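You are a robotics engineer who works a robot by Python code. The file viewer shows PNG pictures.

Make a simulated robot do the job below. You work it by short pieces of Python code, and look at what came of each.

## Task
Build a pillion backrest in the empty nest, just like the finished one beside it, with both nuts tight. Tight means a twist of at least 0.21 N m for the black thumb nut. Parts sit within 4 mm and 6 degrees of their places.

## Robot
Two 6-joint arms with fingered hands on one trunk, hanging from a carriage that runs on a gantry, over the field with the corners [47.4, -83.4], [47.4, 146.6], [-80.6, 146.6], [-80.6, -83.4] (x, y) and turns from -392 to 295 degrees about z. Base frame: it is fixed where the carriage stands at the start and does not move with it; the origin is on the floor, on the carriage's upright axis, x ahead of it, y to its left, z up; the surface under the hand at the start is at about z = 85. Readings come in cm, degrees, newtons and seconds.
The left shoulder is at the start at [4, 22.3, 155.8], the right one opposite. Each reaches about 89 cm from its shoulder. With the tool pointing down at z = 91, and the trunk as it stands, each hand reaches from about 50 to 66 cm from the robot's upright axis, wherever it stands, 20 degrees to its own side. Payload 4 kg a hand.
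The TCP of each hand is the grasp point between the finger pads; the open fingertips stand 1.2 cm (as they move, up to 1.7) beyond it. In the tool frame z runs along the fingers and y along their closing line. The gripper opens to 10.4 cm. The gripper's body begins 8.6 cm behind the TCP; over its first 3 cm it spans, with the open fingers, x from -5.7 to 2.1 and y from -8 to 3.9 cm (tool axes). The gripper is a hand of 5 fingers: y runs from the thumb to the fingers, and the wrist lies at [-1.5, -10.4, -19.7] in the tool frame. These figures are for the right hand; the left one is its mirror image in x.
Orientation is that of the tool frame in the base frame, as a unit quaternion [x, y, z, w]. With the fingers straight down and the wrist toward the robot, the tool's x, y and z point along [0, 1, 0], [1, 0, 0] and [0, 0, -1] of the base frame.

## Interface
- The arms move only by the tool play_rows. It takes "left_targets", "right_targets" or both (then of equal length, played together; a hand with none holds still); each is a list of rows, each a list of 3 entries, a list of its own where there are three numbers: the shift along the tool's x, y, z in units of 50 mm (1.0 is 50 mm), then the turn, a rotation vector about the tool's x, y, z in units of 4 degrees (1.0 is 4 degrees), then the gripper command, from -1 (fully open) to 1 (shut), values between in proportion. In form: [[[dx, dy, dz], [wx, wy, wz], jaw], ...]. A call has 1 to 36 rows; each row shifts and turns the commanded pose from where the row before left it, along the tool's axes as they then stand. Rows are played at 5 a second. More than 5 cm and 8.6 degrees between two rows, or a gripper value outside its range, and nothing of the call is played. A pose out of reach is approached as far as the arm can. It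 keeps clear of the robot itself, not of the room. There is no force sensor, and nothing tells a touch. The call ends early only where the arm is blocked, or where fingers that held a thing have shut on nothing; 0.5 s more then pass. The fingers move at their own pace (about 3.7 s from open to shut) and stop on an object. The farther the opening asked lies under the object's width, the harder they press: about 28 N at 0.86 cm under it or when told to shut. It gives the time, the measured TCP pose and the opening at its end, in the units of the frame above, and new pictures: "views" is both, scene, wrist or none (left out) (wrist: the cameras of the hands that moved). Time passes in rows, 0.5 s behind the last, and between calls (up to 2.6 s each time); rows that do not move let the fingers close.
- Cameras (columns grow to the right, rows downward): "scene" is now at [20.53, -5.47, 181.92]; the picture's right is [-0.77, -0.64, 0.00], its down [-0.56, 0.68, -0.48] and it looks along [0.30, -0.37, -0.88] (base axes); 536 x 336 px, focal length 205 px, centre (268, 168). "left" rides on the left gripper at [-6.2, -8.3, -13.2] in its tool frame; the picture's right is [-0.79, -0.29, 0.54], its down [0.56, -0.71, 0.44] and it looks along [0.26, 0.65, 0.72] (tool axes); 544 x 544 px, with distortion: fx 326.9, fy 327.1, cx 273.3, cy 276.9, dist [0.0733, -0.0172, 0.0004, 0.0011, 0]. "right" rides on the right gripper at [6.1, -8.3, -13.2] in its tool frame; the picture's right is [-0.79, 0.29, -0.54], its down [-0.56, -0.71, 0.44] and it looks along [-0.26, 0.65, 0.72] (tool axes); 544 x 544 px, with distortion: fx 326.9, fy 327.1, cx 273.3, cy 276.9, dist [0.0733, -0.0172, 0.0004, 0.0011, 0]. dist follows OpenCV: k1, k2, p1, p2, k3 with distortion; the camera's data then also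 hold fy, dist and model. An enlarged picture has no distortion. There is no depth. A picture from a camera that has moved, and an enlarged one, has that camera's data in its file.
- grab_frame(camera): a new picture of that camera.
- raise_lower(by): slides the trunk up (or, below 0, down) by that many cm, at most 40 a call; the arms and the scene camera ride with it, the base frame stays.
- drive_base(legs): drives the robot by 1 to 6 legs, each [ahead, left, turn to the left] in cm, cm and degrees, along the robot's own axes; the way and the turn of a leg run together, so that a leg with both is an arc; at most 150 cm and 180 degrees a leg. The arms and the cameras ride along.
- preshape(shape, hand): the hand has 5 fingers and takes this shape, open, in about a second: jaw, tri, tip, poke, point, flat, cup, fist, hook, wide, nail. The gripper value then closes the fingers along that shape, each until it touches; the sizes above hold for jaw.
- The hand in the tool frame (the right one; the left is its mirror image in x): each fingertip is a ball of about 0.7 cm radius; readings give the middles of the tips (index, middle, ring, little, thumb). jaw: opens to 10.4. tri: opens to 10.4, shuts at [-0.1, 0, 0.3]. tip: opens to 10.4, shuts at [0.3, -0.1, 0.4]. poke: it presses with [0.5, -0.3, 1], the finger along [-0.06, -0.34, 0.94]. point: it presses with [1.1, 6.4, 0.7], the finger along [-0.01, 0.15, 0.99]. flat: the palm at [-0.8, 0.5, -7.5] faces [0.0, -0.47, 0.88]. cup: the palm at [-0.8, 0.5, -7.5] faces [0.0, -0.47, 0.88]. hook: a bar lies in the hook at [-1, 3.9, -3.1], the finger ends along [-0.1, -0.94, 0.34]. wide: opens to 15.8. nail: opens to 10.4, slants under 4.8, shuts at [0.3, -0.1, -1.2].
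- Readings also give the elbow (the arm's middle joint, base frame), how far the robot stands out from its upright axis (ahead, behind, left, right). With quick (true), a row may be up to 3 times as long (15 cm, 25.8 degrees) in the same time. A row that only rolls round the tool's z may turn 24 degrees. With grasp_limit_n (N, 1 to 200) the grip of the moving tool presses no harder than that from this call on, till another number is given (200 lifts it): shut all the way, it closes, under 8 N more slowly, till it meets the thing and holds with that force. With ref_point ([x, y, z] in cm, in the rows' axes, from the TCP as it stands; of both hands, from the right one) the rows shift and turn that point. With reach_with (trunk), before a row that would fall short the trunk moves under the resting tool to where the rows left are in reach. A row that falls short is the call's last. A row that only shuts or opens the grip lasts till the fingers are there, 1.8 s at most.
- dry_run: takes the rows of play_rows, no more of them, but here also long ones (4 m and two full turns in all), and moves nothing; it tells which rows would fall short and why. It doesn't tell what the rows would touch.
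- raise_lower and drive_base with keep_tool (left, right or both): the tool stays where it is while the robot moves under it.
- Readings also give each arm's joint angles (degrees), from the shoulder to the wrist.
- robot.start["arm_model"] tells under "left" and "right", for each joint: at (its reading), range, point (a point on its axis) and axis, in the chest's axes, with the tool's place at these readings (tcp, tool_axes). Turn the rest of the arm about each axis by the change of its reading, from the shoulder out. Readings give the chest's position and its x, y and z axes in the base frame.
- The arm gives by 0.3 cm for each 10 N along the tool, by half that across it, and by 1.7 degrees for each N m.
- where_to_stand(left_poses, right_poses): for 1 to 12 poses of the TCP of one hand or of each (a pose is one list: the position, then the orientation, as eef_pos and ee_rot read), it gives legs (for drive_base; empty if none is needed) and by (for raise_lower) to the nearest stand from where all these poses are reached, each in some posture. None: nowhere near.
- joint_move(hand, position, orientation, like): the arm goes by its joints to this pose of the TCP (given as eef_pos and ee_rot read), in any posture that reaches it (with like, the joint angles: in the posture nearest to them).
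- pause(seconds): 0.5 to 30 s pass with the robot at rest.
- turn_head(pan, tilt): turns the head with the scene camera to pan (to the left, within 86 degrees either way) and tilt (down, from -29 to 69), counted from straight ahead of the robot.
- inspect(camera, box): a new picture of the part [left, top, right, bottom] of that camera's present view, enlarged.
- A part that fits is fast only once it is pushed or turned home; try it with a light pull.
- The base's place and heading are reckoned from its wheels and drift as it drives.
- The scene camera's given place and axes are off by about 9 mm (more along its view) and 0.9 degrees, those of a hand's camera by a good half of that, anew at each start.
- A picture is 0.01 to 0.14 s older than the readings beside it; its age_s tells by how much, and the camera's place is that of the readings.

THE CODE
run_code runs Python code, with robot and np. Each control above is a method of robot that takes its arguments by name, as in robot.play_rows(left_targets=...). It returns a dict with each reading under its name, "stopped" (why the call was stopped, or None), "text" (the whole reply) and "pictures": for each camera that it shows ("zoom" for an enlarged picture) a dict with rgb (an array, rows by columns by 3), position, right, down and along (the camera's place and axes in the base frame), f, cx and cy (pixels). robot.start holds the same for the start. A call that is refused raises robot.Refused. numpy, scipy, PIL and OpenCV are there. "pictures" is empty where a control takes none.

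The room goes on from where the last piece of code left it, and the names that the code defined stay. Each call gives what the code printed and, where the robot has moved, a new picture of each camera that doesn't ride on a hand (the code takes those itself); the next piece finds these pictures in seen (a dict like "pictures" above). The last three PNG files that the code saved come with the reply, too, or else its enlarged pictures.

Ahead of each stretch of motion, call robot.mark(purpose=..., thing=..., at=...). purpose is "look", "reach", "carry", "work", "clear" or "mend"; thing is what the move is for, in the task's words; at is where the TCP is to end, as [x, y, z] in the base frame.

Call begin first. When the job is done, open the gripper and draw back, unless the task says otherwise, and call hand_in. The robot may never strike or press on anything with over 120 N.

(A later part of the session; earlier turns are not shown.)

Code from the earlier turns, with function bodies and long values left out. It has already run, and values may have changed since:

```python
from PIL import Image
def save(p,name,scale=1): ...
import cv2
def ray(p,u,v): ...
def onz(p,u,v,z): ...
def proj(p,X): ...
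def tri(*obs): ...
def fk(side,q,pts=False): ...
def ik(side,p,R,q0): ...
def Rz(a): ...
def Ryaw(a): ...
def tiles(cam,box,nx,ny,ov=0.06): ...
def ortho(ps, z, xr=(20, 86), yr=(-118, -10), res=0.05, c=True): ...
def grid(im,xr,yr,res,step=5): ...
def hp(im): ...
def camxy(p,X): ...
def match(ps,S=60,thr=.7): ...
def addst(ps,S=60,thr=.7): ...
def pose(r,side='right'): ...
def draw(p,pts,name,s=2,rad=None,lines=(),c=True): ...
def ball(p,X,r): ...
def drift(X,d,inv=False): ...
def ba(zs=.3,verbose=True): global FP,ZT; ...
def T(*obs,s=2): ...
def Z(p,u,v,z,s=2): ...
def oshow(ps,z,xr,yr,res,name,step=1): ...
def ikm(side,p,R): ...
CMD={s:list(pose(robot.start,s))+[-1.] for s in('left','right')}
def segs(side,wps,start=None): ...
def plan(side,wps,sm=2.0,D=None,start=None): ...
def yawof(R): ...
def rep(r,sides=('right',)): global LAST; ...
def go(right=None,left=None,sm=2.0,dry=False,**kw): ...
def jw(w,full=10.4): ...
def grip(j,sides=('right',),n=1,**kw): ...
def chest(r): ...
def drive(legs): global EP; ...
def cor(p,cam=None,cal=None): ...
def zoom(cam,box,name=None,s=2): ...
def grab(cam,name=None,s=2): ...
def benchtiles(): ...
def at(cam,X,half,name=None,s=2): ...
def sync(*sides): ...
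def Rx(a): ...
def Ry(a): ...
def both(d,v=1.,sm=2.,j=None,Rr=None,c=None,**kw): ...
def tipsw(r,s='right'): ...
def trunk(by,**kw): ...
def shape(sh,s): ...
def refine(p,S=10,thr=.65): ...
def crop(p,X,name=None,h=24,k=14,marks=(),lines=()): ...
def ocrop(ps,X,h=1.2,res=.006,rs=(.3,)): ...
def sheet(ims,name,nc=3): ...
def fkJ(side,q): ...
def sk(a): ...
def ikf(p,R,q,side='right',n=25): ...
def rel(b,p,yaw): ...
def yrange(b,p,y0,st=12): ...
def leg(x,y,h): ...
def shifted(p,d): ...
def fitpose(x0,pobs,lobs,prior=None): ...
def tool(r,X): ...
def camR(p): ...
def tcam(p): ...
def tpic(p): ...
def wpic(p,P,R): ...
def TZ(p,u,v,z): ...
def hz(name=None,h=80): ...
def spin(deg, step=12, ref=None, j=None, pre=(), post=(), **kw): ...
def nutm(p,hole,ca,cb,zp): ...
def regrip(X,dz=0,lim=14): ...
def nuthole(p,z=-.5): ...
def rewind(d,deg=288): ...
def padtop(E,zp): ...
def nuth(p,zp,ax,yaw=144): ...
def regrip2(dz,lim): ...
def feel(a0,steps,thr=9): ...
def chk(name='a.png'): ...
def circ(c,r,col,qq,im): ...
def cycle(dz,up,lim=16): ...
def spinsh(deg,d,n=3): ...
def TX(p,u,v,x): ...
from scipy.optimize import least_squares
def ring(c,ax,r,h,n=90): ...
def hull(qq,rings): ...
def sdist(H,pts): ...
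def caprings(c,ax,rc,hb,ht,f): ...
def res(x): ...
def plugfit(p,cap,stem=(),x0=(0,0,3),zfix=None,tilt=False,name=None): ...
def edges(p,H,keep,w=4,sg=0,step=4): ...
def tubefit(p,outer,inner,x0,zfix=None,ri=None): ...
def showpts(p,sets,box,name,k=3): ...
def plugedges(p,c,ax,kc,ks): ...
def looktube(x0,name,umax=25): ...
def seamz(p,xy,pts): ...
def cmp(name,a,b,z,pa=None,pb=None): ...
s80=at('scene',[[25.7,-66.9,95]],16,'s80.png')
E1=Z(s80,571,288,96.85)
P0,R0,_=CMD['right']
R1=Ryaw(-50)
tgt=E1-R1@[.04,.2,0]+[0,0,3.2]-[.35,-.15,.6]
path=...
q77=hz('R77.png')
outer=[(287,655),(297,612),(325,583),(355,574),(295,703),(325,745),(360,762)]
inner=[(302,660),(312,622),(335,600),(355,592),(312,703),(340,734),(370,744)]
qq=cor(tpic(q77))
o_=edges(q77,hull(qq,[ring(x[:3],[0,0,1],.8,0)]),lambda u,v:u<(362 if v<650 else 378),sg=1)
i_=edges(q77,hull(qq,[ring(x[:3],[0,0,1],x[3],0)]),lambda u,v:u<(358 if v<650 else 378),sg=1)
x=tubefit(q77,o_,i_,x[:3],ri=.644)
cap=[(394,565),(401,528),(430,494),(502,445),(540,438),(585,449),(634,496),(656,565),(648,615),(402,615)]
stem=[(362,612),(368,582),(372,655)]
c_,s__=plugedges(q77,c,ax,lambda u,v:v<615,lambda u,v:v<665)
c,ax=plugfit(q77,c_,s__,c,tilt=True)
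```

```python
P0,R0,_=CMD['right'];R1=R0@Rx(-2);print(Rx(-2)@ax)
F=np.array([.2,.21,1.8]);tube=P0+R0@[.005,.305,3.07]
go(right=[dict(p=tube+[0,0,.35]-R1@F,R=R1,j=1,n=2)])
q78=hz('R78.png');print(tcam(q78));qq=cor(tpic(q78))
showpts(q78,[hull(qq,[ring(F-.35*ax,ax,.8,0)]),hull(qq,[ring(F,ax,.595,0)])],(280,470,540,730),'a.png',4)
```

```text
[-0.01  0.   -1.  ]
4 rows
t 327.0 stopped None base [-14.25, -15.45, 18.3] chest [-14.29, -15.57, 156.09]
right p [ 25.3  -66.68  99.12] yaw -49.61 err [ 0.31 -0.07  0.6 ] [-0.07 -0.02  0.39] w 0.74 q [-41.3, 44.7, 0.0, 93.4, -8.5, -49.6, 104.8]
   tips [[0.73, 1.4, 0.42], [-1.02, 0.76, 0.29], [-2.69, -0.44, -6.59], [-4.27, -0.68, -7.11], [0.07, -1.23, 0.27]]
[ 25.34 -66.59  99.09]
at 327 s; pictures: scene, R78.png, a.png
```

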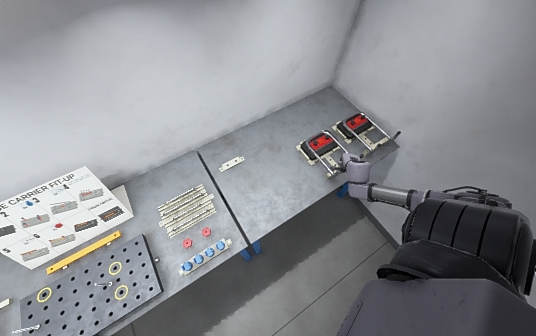

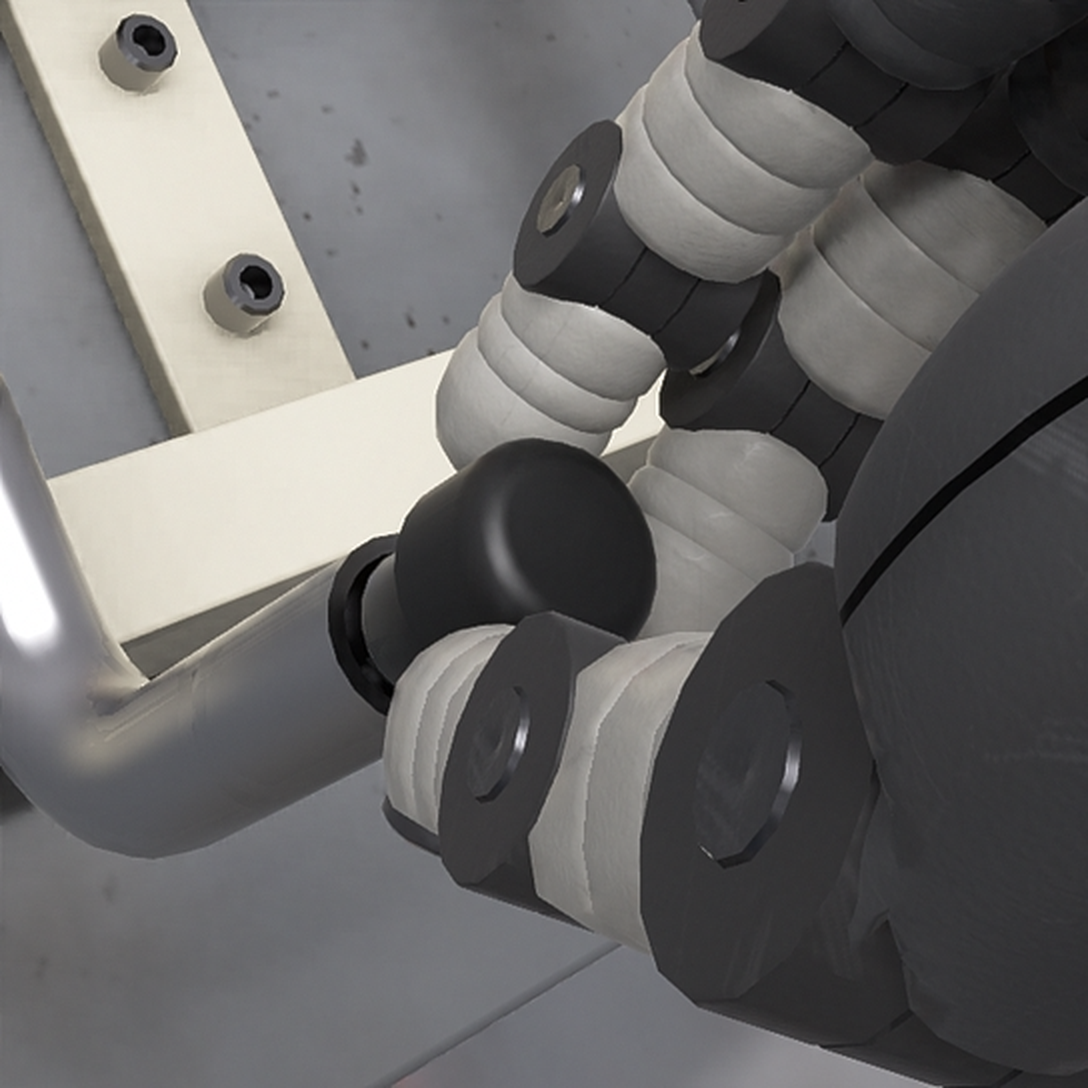

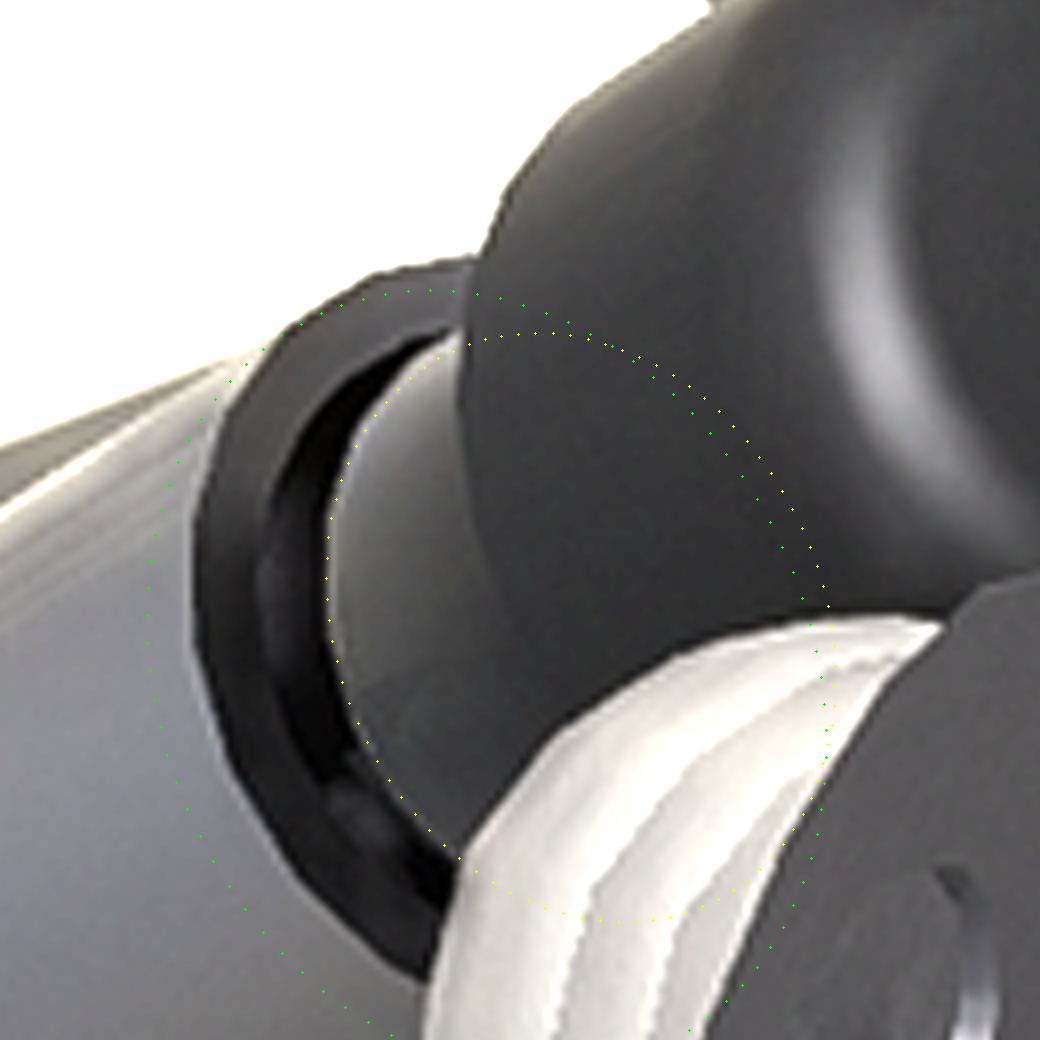

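```python
from scipy.spatial.transform import Rotation as Rot_
def gray2(p): return cv2.resize(cv2.cvtColor(np.asarray(p['rgb'],np.uint8),cv2.COLOR_RGB2GRAY),None,fx=2,fy=2,interpolation=cv2.INTER_CUBIC)
fe=[((357,153),85.21),((406,318),85.21),((327,108),85.21),((306,215),85.21),((426,348),85.21),((250,286),86.4),((148,44),86.4),((100,884),85.21),((42,968),85.21)]
p0=np.float32([f[0] for f in fe]);p1,st_,_=cv2.calcOpticalFlowPyrLK(gray2(q77),gray2(q78),p0,None,winSize=(31,31),maxLevel=1);print(np.c_[p0,p1-p0])
X3=np.array([TZ(q77,*f[0],99.92-f[1]) for f in fe])
outer=[(328,610),(337,570),(372,539),(395,535),(336,660),(355,693),(385,715)]
qq=cor(tpic(q78));x=tubefit(q78,outer,[],(0,0,2.1),zfix=2.15)
o_=edges(q78,hull(qq,[ring(x[:3],[0,0,1],.8,0)]),lambda u,v:u<(394 if v<650 else 382),sg=1);i_=edges(q78,hull(qq,[ring(x[:3],[0,0,1],.644,0)]),lambda u,v:u<378 and v<600,sg=1)
tubefit(q78,o_,i_,x[:3],ri=.644)
def rs(y,use=7):
    Rm=Rot_.from_rotvec(np.radians(y[3:])).as_matrix();f=lambda X:X@Rm.T+y[:3]
    return np.r_[(proj(qq,f(X3[:use]))*2+.5-p1[:use]).ravel(),sdist(hull(qq,[f(ring([.005,.305,3.07],[0,0,1],.8,0))]),o_)*.5,(y[3:]-[2,0,0])*3]
s_=least_squares(rs,[0,0,-.9,2,0,0],loss='soft_l1');y=s_.x;print(y,s_.fun.std())
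print('tube now',Rot_.from_rotvec(np.radians(y[3:])).as_matrix()@[.005,.305,3.07]+y[:3])
```

```text
[[357.   153.     0.77   0.68]
 [406.   318.     3.84   1.11]
 [327.   108.     0.14  -0.42]
 [306.   215.     2.06  -0.25]
 [426.   348.     0.23  -5.49]
 [250.   286.     3.63  -2.31]
 [148.    44.    -0.72  -4.28]
 [100.   884.    27.6  -12.1 ]
 [ 42.   968.    53.41  23.72]]
tube [0.138, 0.323, 2.15, 0.64] rms 1.16
tube [0.002, 0.543, 2.542, 0.644] rms 0.47
[ 0.09  0.19 -0.79  1.81 -0.04 -0.03] 0.8916074989344842
tube now [0.1  0.4  2.29]
at 327 s; pictures: none, as the robot has not moved
```

```python
keep=[0,1,2,3,5,6];X3=X3[keep];p1=p1[keep]
s_=least_squares(rs,[0,0,-.9,2,0,0],loss='soft_l1');y=s_.x;print(y,s_.fun.std())
tn=Rot_.from_rotvec(np.radians(y[3:])).as_matrix()@[.005,.305,3.07]+y[:3];print(tn)
P0,R0,_=CMD['right'];d=R0@(tn-F);print(d)
go(right=[dict(p=P0+[d[0]*.9,d[1]*.9,-.2],R=R0,j=1,n=1.5),dict(p=P0+[d[0]*.9,d[1]*.9,d[2]-.35],R=R0,j=1,n=2.5)],sm=1)
q79=hz('R79.png');print(tcam(q79))
```

```text
[ 0.12  0.15 -0.87  1.86 -0.1  -0.02] 0.23120284166599206
[0.12 0.36 2.21]
[ 0.04 -0.17 -0.41]
5 rows
t 328.5 stopped None base [-14.25, -15.45, 18.3] chest [-14.27, -15.6, 156.1]
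right p [ 25.34 -66.97  98.42] yaw -49.50 err [ 0.31 -0.2   0.65] [-0.18 -0.06  0.49] w 0.81 q [-40.1, 43.5, 0.0, 91.6, -9.2, -48.6, 103.9]
   tips [[0.73, 1.27, 0.36], [-0.98, 0.82, 0.42], [-2.69, -0.44, -6.59], [-4.27, -0.68, -7.11], [-0.13, -1.19, 0.27]]
[ 25.29 -66.97  98.36]
at 328 s; pictures: scene, R79.png
```

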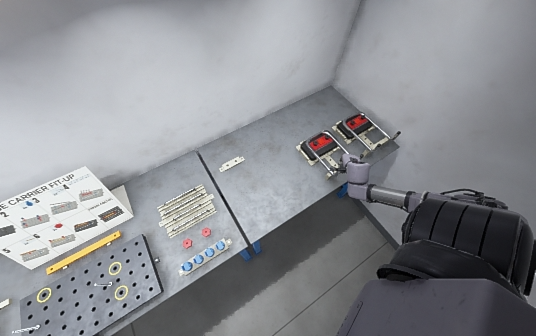

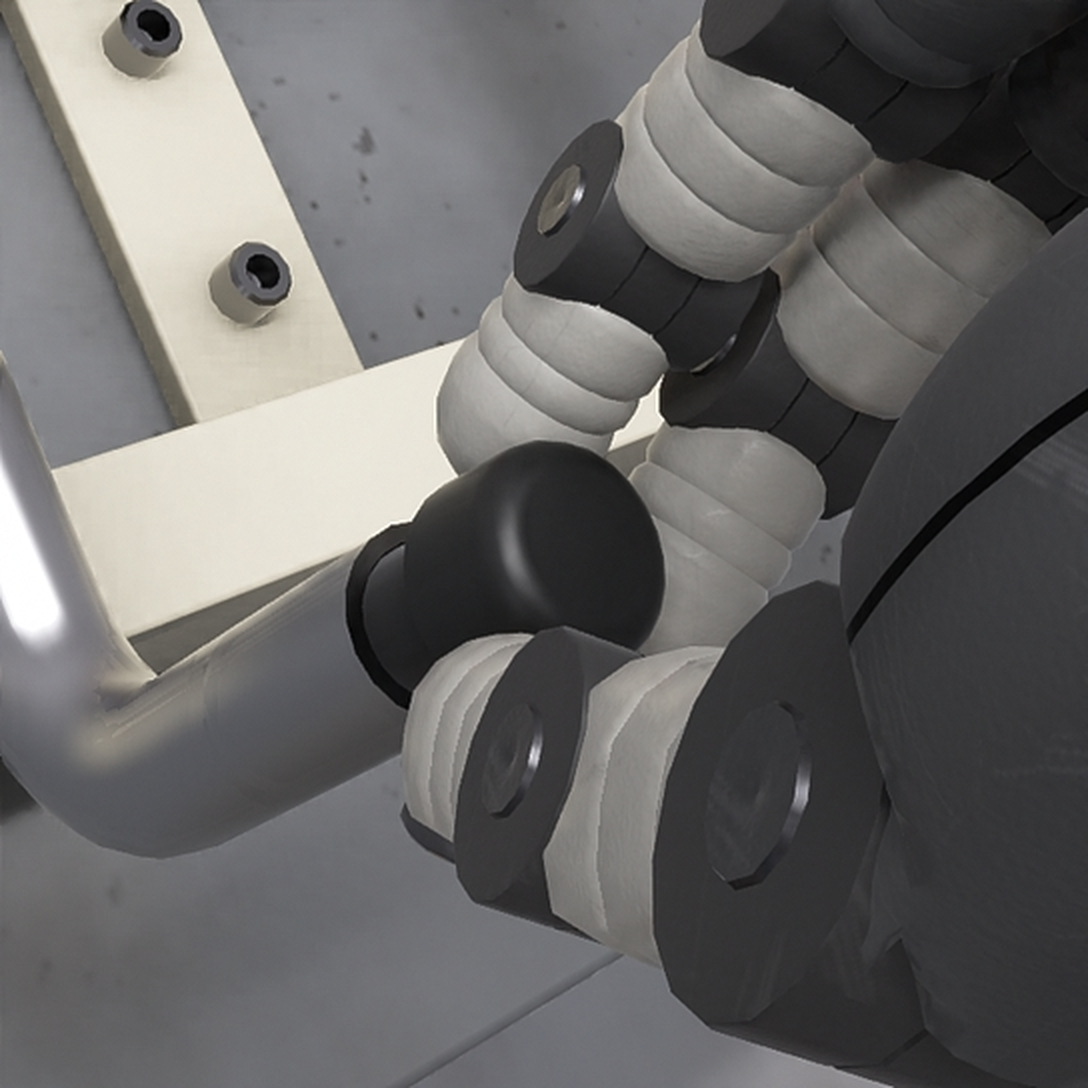

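```python
cap=[(403,567),(410,530),(439,496),(511,447),(549,441),(594,451),(643,498),(665,567),(657,617),(411,617)]
c,ax2=plugfit(q79,cap,(),(0,0,1.8),tilt=True);c_,_=plugedges(q79,c,ax2,lambda u,v:v<620,lambda u,v:False);c,ax2=plugfit(q79,c_,(),c,tilt=True)
outer=[(346,600),(356,558),(392,526),(410,522),(354,650),(375,684),(405,707)]
for z in(1.4,1.55,1.7): tubefit(q79,outer,[],(0,0,1.6),zfix=z)
zz=zoom('right',[238,330,292,384]);im=np.clip((np.asarray(zz['rgb'])/255.)**.6*300,0,255).astype(np.uint8);Image.fromarray(im).resize((1088,1088),Image.LANCZOS).save('a.png')
s82=at('scene',[[25.7,-66.9,95]],16,'s82.png')
```

```text
foot [0.04 0.3  1.77] top [ 0.18  0.26 -0.31] tilt [ 3.63 -1.17] maxres 1.7
foot [0.22 0.16 1.75] top [ 0.12  0.3  -0.33] tilt [-2.89  3.78] maxres 1.5
tube [0.301, 0.085, 1.4, 0.64] rms 1.31
tube [0.248, 0.167, 1.55, 0.64] rms 1.03
tube [0.196, 0.249, 1.7, 0.64] rms 0.75
at 328 s; pictures: a.png, s82.png
```

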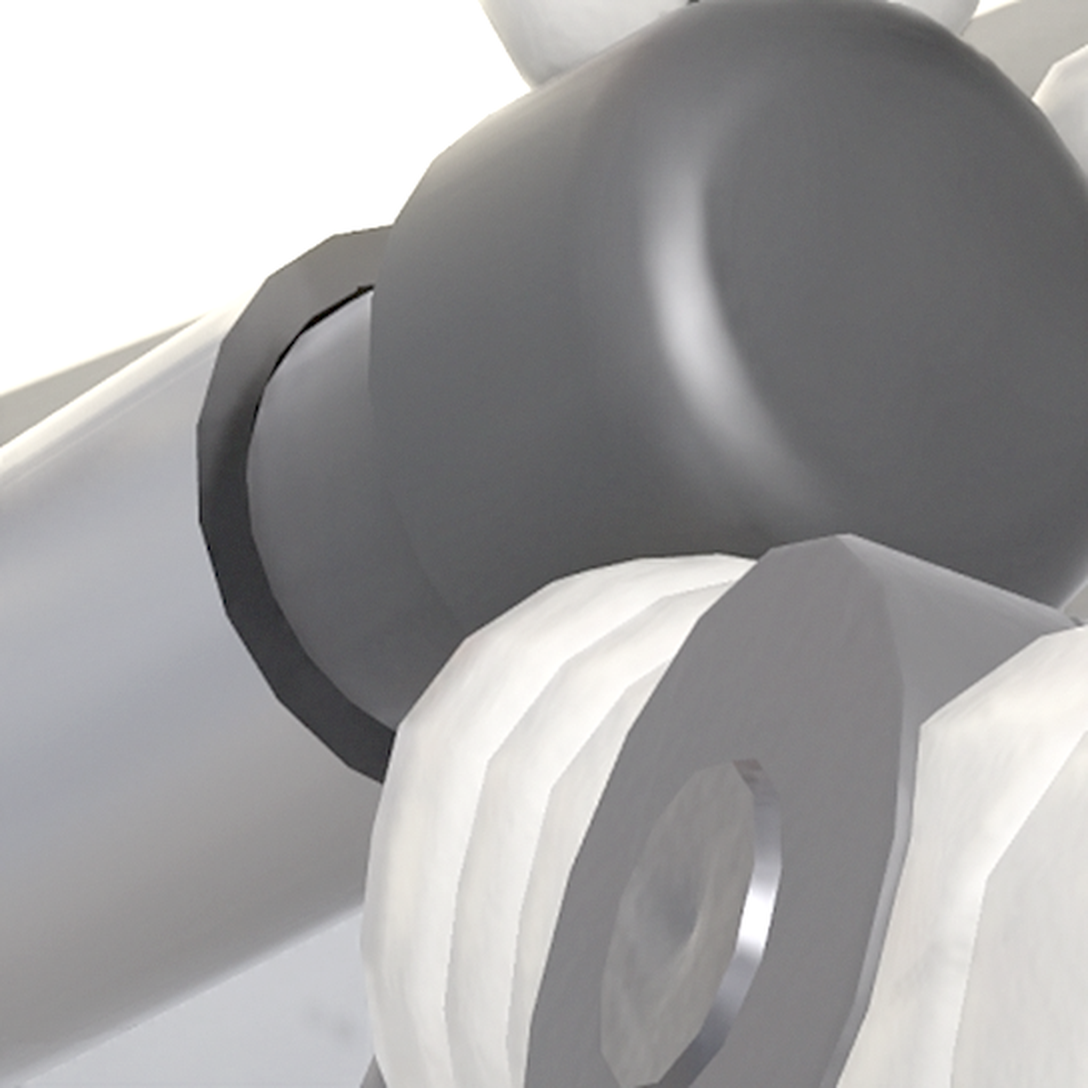

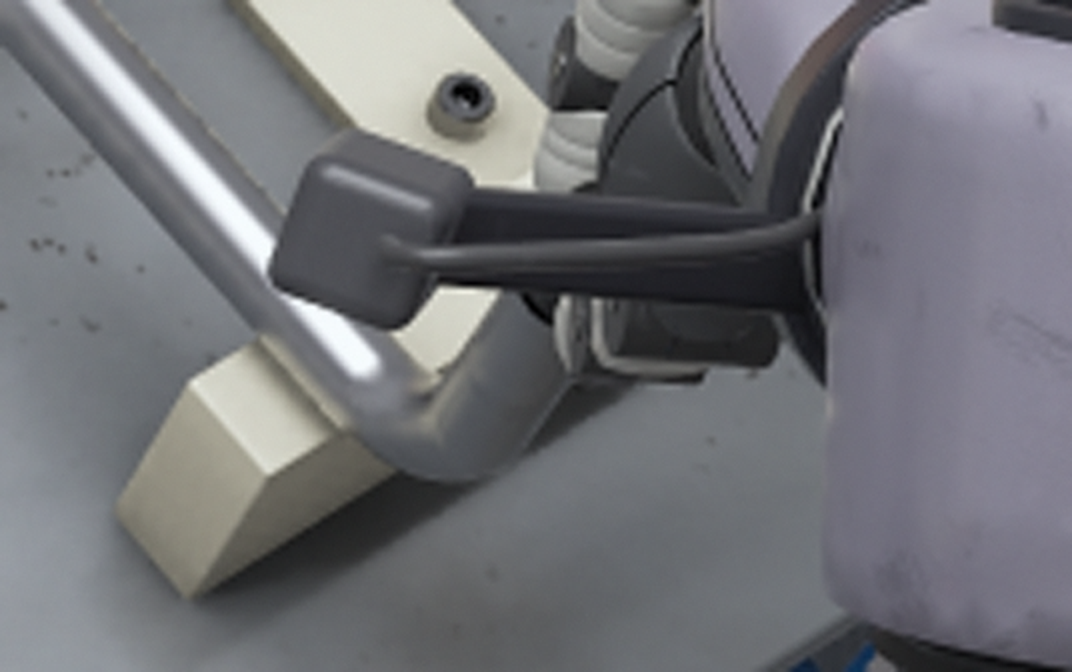

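```python
robot.mark(purpose='work',thing='second black plug',at=[25.35,-66.85,97.5])
P0,R0,_=CMD['right']
go(right=[dict(p=P0+[0,.1,-.8],R=R0,j=1,n=3),dict(p=P0+[0,.15,-1.55],R=R0,j=1,n=3)],sm=1,grasp_limit_n=22)
q80=hz('R80.png');print(tcam(q80))
```

```text
7 rows
t 330.2 stopped None base [-14.25, -15.45, 18.3] chest [-14.28, -15.64, 156.11]
right p [ 25.44 -66.88  97.51] yaw -49.39 err [ 0.41 -0.26  1.29] [-0.39 -0.14  0.6 ] w 0.74 q [-38.1, 41.3, 0.0, 89.3, -10.6, -47.5, 102.3]
   tips [[0.73, 1.27, 0.36], [-1.08, 0.59, 0.31], [-2.69, -0.44, -6.59], [-4.27, -0.68, -7.11], [0.07, -1.09, 0.17]]
[ 25.42 -66.97  97.52]
at 330 s; pictures: scene, R80.png
```

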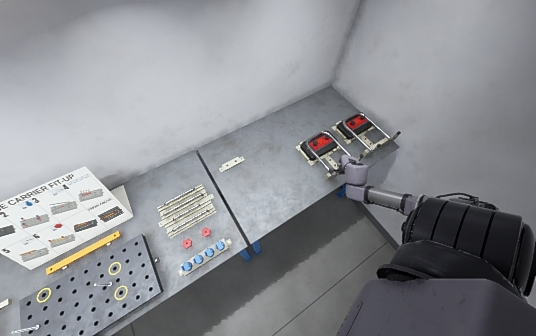

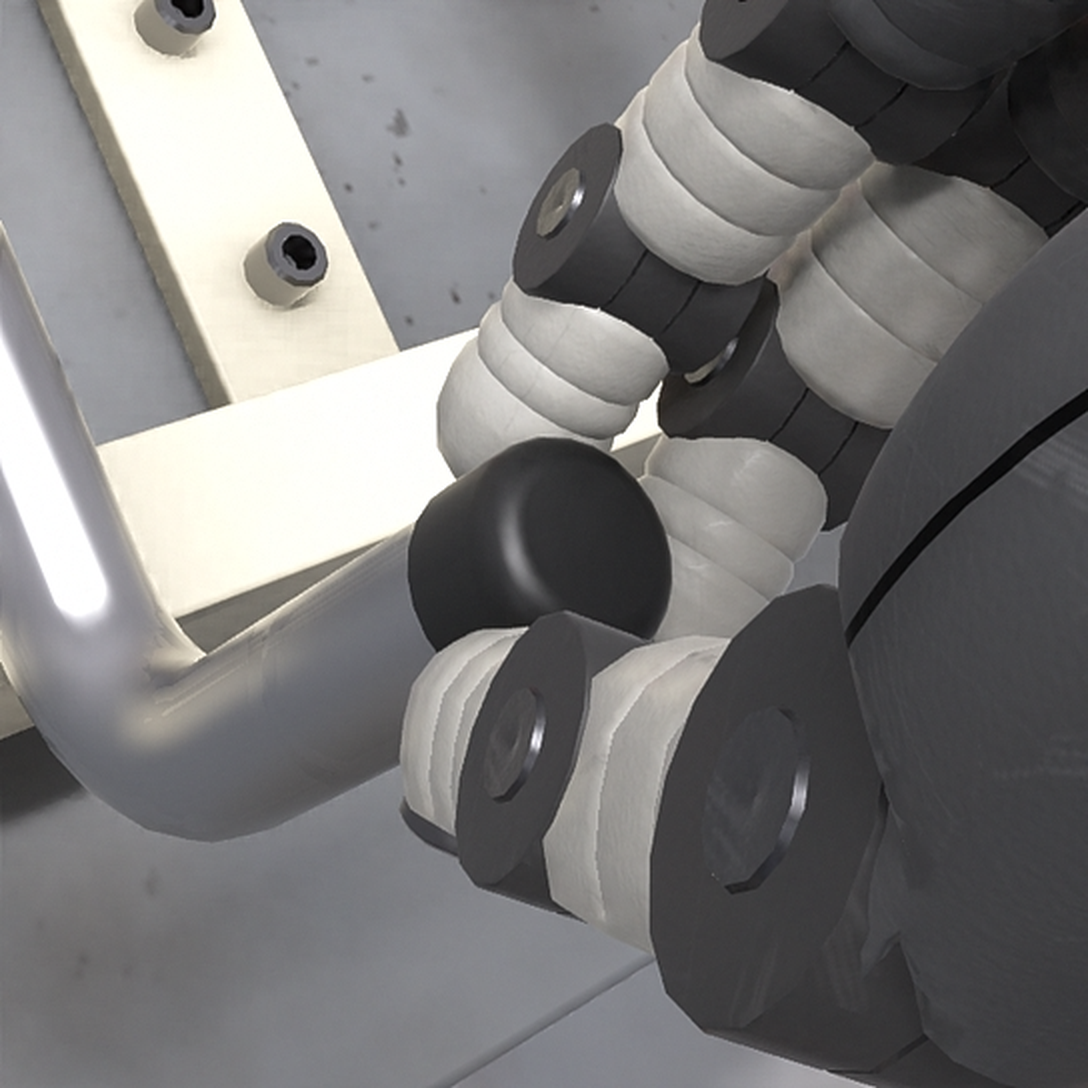

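```python
P0,R0,_=CMD['right']
go(right=[dict(p=P0+[.05,-.05,1.3],R=R0,j=1,n=4)],sm=1)
q81=hz('R81.png');print(tcam(q81))
s83=at('scene',[[45.7,-74.3,89]],28,'s83.png');s84=at('scene',[[25.7,-87.8,95]],22,'s84.png')
```

```text
5 rows
t 331.8 stopped None base [-14.25, -15.45, 18.3] chest [-14.29, -15.57, 156.09]
right p [ 25.52 -66.74  97.9 ] yaw -49.50 err [ 0.44 -0.07  0.38] [-0.22  0.05  0.49] w 0.49 q [-39.1, 42.6, 0.0, 90.6, -9.6, -48.2, 103.0]
   tips [[0.68, 1.37, 0.39], [-0.97, 0.65, 0.43], [-2.69, -0.44, -6.59], [-4.27, -0.68, -7.11], [-0.01, -1.05, 0.3]]
[ 25.43 -66.86  98.05]
at 332 s; pictures: scene, R81.png, s83.png, s84.png
```

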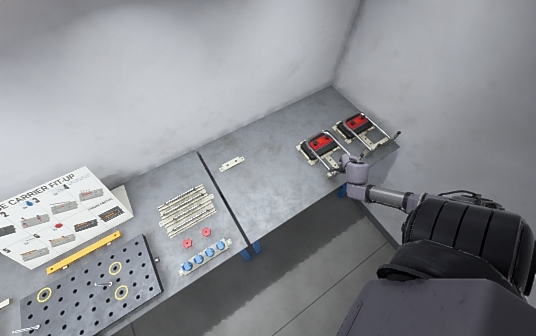

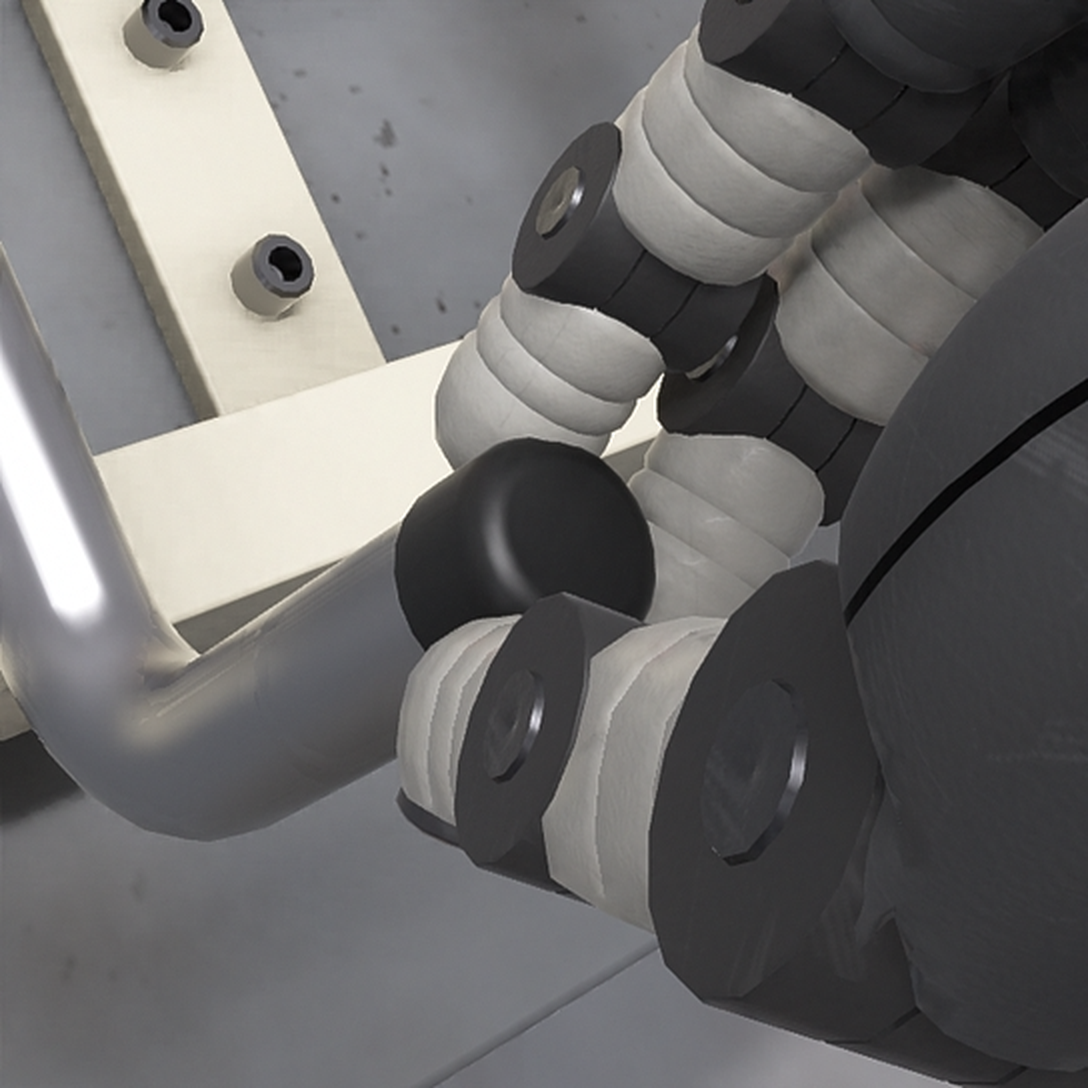

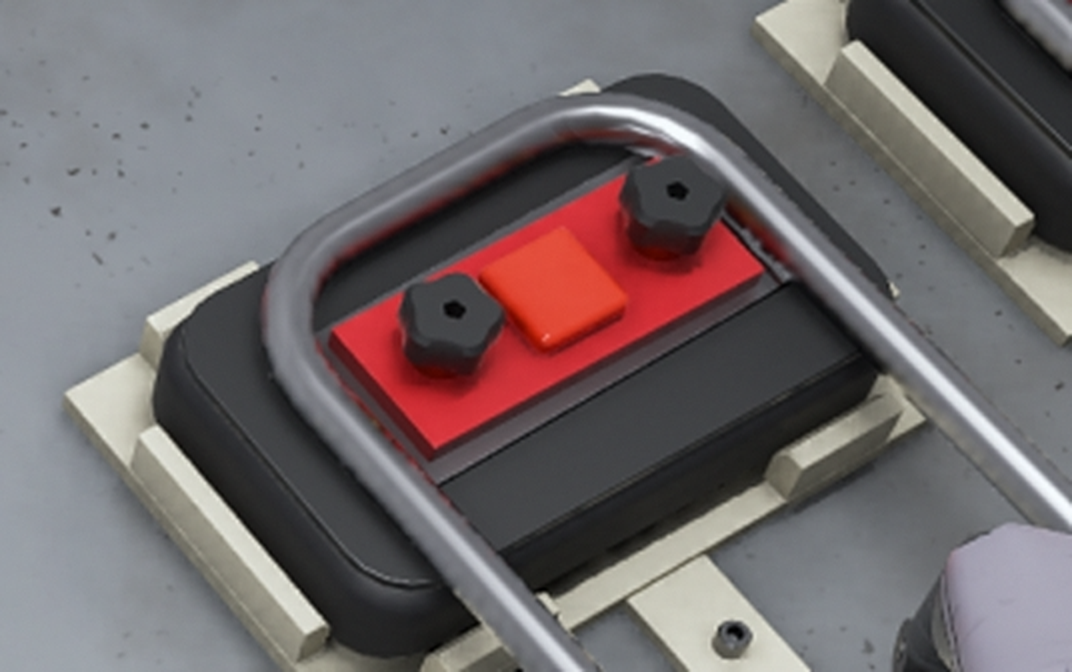

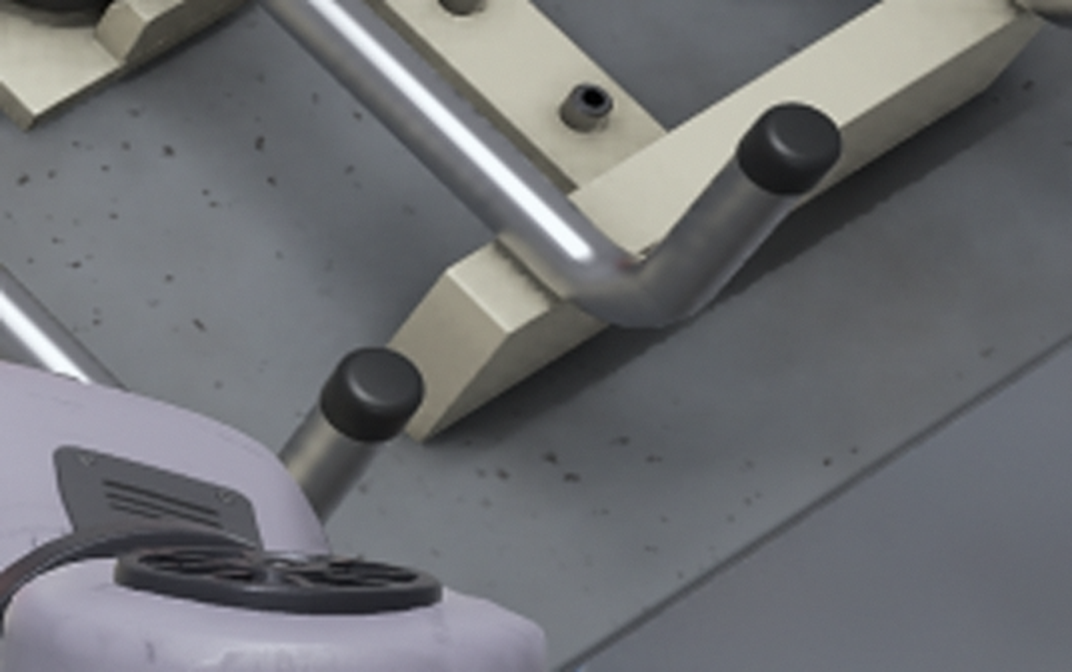

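```python
P0,R0,_=CMD['right']
go(right=[dict(p=P0+[0,0,-.42],R=R0,j=1,n=1)],sm=1)
robot.mark(purpose='clear',thing='second black plug',at=[24,-52,106])
grip(jw(3.0));q82=hz('R82.png')
go(right=[dict(p=P0+[0,0,2.6],R=R0,j=jw(3.2),n=2.5),dict(p=np.array([24,-48,106]),R=Ryaw(-25),j=jw(5))])
# which joints would turn a sideways push at the TCP into yaw, in the posture of the twist check?
qj=np.array([-33.2,25.9,0,95.6,17.1,-24.7,11.3]);pp,RR,J,Pp=fkJ('right',qj);Jv=J[:3];Jw=J[3:]/20
Fd=RR[:,0]
for k,nm in enumerate(['J1','J2','J4','J5','J6','J7']):
    lev=Jv[:,k]@Fd;print(nm,'lever %.1f cm'%lev,'per cm of give: yaw %.2f deg, tilt %.2f deg'%(np.degrees(Jw[2,k]/lev),np.degrees(Jw[:,k]@RR[:,1]/lev)),'axis in tool',RR.T@Jw[:,k])
s85=at('scene',[[45.7,-74.3,89]],28,'s85.png');s86=at('scene',[[25.7,-80,95]],36,'s86.png')
```

```text
2 rows
t 332.5 stopped None base [-14.25, -15.45, 18.3] chest [-14.3, -15.57, 156.1]
right p [ 25.33 -66.75  97.71] yaw -49.50 err [ 0.25 -0.08  0.61] [-0.22  0.05  0.49] w 0.49 q [-38.7, 41.9, 0.0, 89.9, -10.1, -47.8, 102.7]
   tips [[0.68, 1.37, 0.39], [-0.97, 0.65, 0.43], [-2.69, -0.44, -6.59], [-4.27, -0.68, -7.11], [-0.01, -1.05, 0.3]]
t 334.0 stopped None base [-14.25, -15.45, 18.3] chest [-14.29, -15.58, 156.09]
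right p [ 25.35 -66.75  97.73] yaw -49.50 err [ 0.27 -0.08  0.63] [-0.22  0.05  0.49] w 3.21 q [-38.7, 42.0, 0.0, 90.0, -10.0, -47.8, 102.8]
   tips [[0.88, 2.14, 0.44], [-1.02, 2.26, 0.3], [-2.56, -0.8, -5.55], [-4.32, -0.97, -6.24], [0.01, -2.34, 0.35]]
10 rows
t 336.5 stopped None base [-14.25, -15.45, 18.3] chest [-14.29, -15.58, 156.1]
right p [ 24.03 -48.   106.38] yaw -24.50 err [0.03 0.   0.38] [-0.1  -0.06  0.5 ] w 4.96 q [-40.7, 28.3, 0.0, 122.8, -13.8, -62.4, 69.8]
   tips [[0.79, 3.25, 0.46], [-0.95, 3.23, 0.42], [-2.56, -0.8, -5.55], [-4.22, -1.02, -6.15], [-0.01, -3.3, 0.38]]
J1 lever 3.2 cm per cm of give: yaw 0.00 deg, tilt 0.86 deg axis in tool [-1.    0.05 -0.01]
J2 lever -39.9 cm per cm of give: yaw -0.79 deg, tilt 1.19 deg axis in tool [-0.04 -0.83 -0.55]
J4 lever 24.0 cm per cm of give: yaw 0.87 deg, tilt 0.68 deg axis in tool [-0.88  0.28 -0.37]
J5 lever 11.1 cm per cm of give: yaw -2.43 deg, tilt 4.50 deg axis in tool [0.08 0.87 0.48]
J6 lever 4.3 cm per cm of give: yaw 1.50 deg, tilt 2.08 deg axis in tool [-0.98  0.16 -0.12]
J7 lever 3.5 cm per cm of give: yaw -12.91 deg, tilt 9.79 deg axis in tool [-0.   0.6  0.8]
at 336 s; pictures: scene, R82.png, s85.png, s86.png
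```

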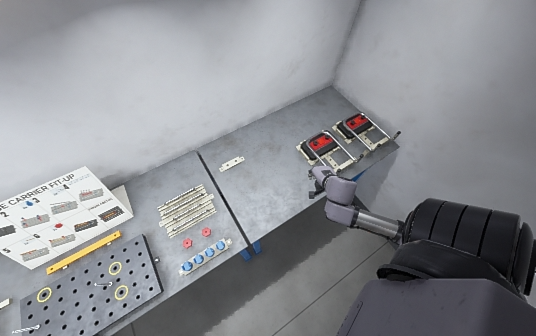

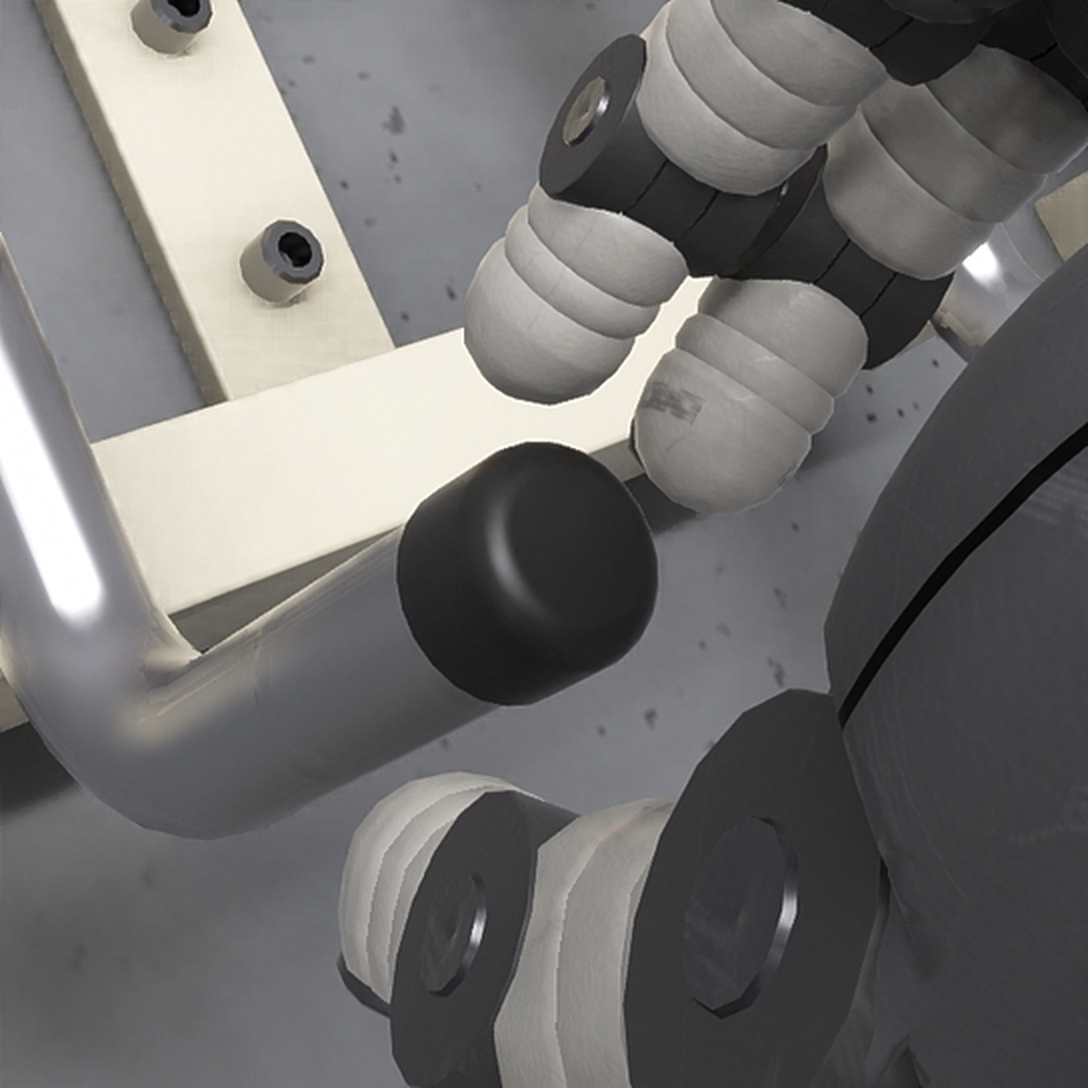

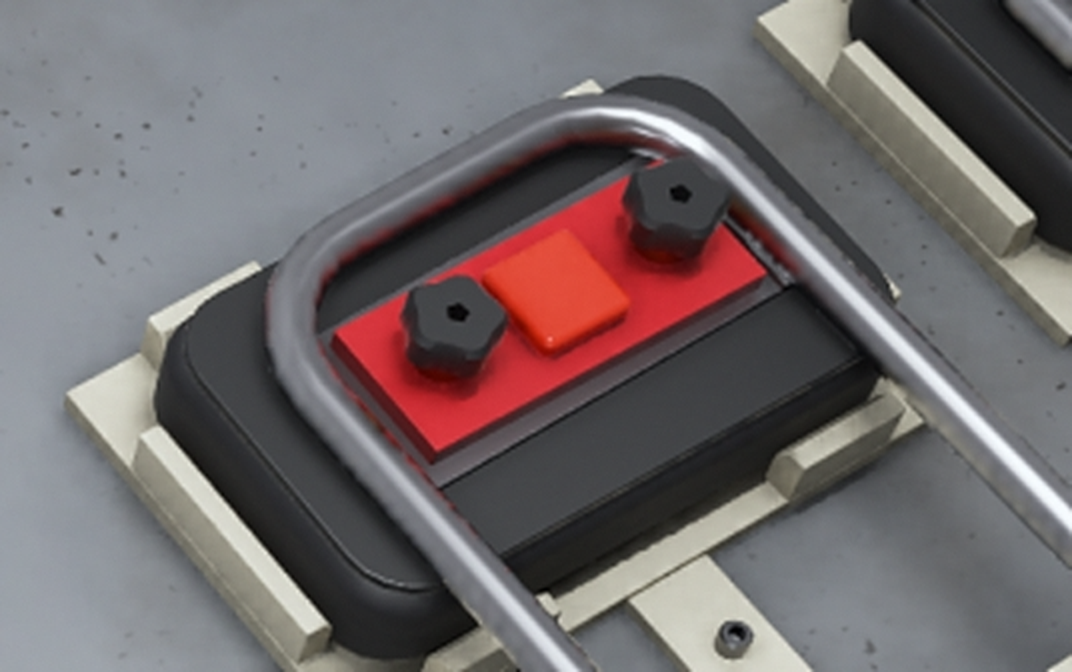

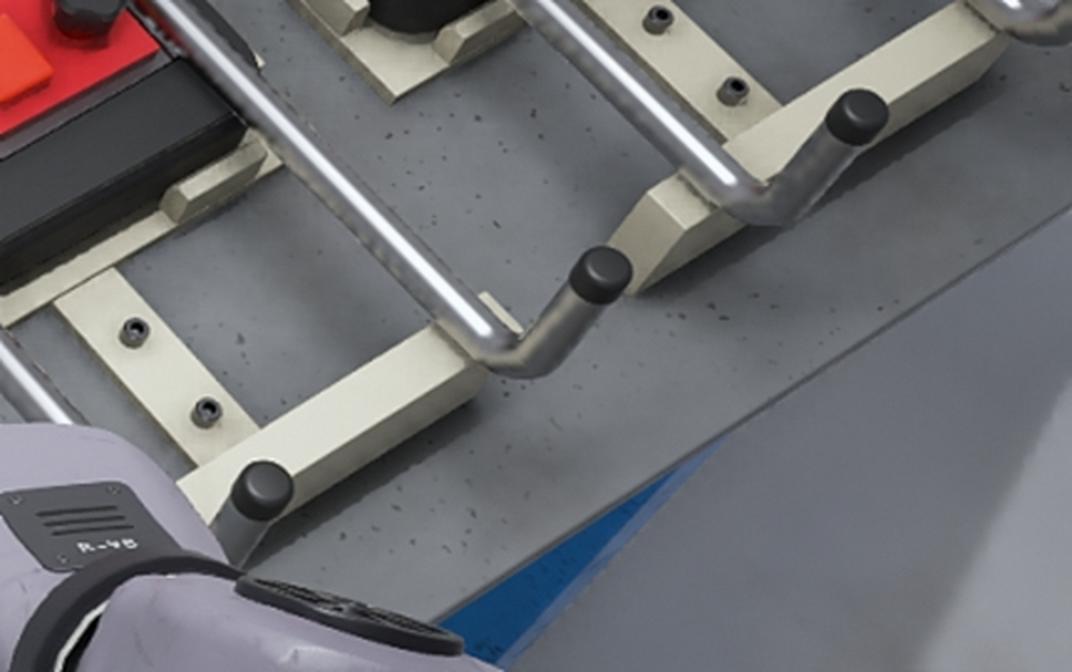

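```python
s87=at('scene',[[45.7,-101.3,89]],28)
cmp('nest corner',(67,395),(77,401),85.6,s85)
cmp('nutA',(458,313),(491,298),93.15,s85);cmp('nutB',(680,194),(685,191),93.15,s85)
cmp('plate1',(438,452),(470,430),90.95,s85);cmp('plate2',(765,270),(756,264),90.95,s85);cmp('plate3',(336,331),(360,328),90.95,s85)
m=Z(s86,862,106,97.95);print('plugs vs model',Z(s86,265,483,97.95)-m-[0,26.96,0],Z(s86,605,266,97.95)-m-[0,11.96,0])
zoom('scene',[285,95,415,180],'f1.png');zoom('scene',[185,80,415,235],'f2.png');zoom('scene',[0,160,260,325],'f3.png')
```

```text
nest corner [ 52.89 -63.22  85.6 ] diff [-0.03  0.05]
nutA [ 45.72 -70.21  93.15] diff [-0.04  0.14]
nutB [ 45.61 -78.17  93.15] diff [-0.14  0.15]
plate1 [ 43.27 -68.15  90.95] diff [-0.03  0.14]
plate2 [ 43.2  -80.09  90.95] diff [-0.24  0.24]
plate3 [ 48.04 -68.26  90.95] diff [ 0.07 -0.07]
plugs vs model [-0.14  0.06  0.  ] [ 0.    0.09 -0.  ]
at 336 s; pictures: f1.png, f2.png, f3.png
```

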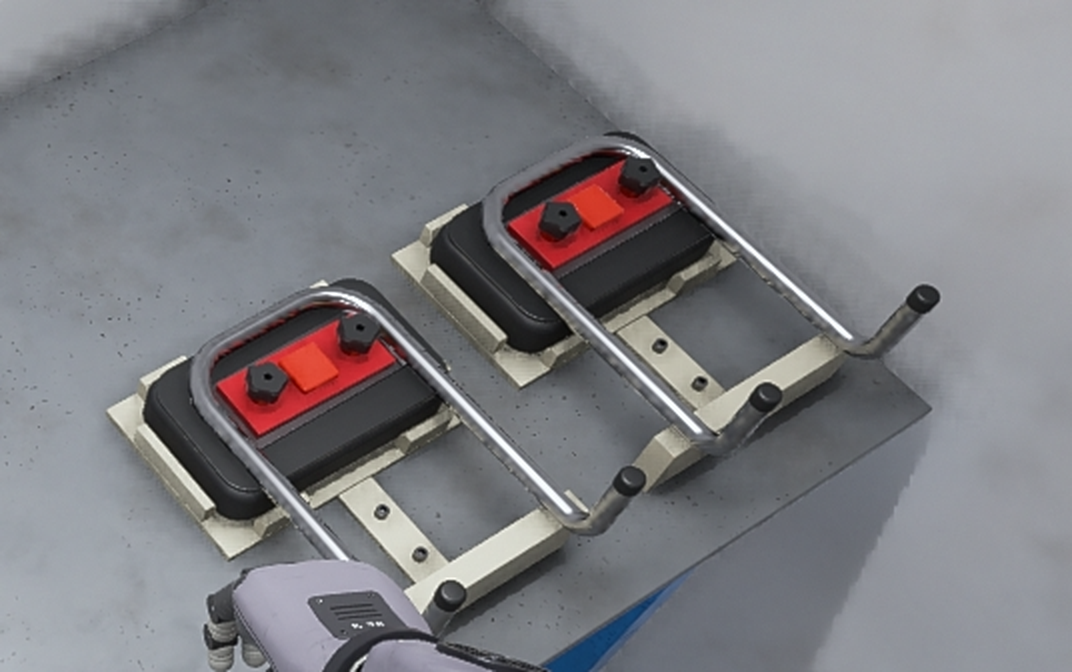

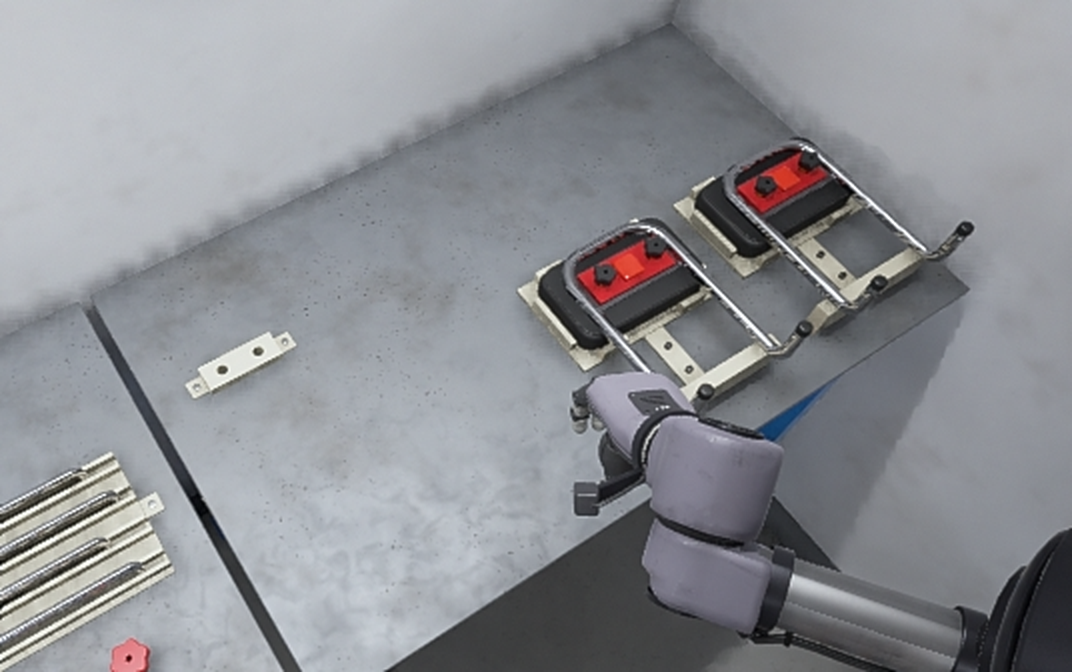

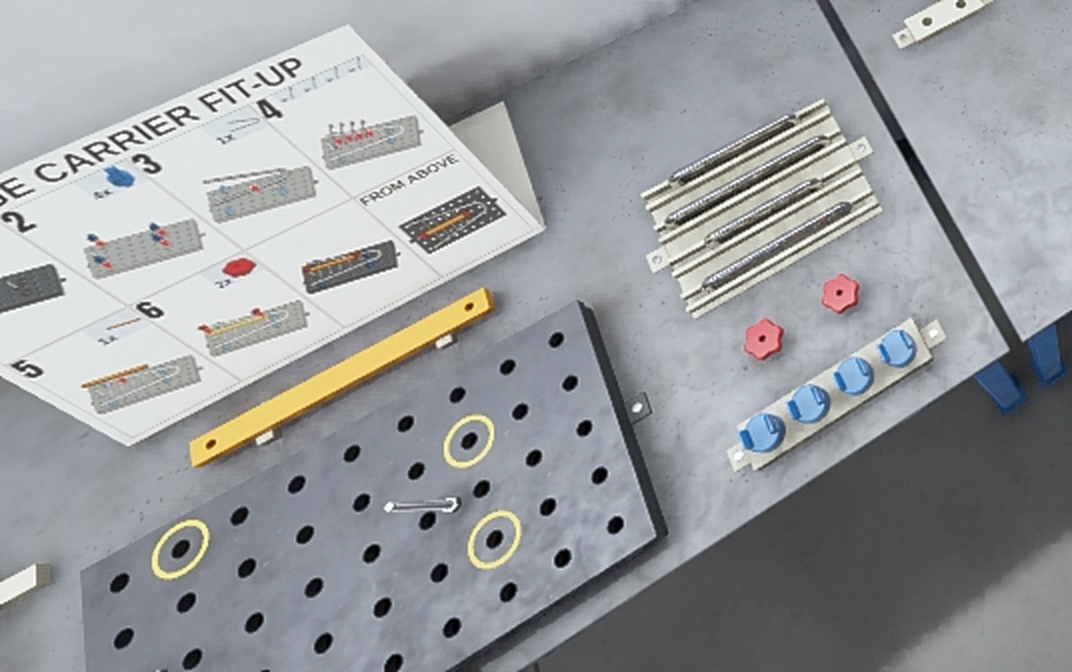

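Request:
hand_in()

```text
Handed in.
```

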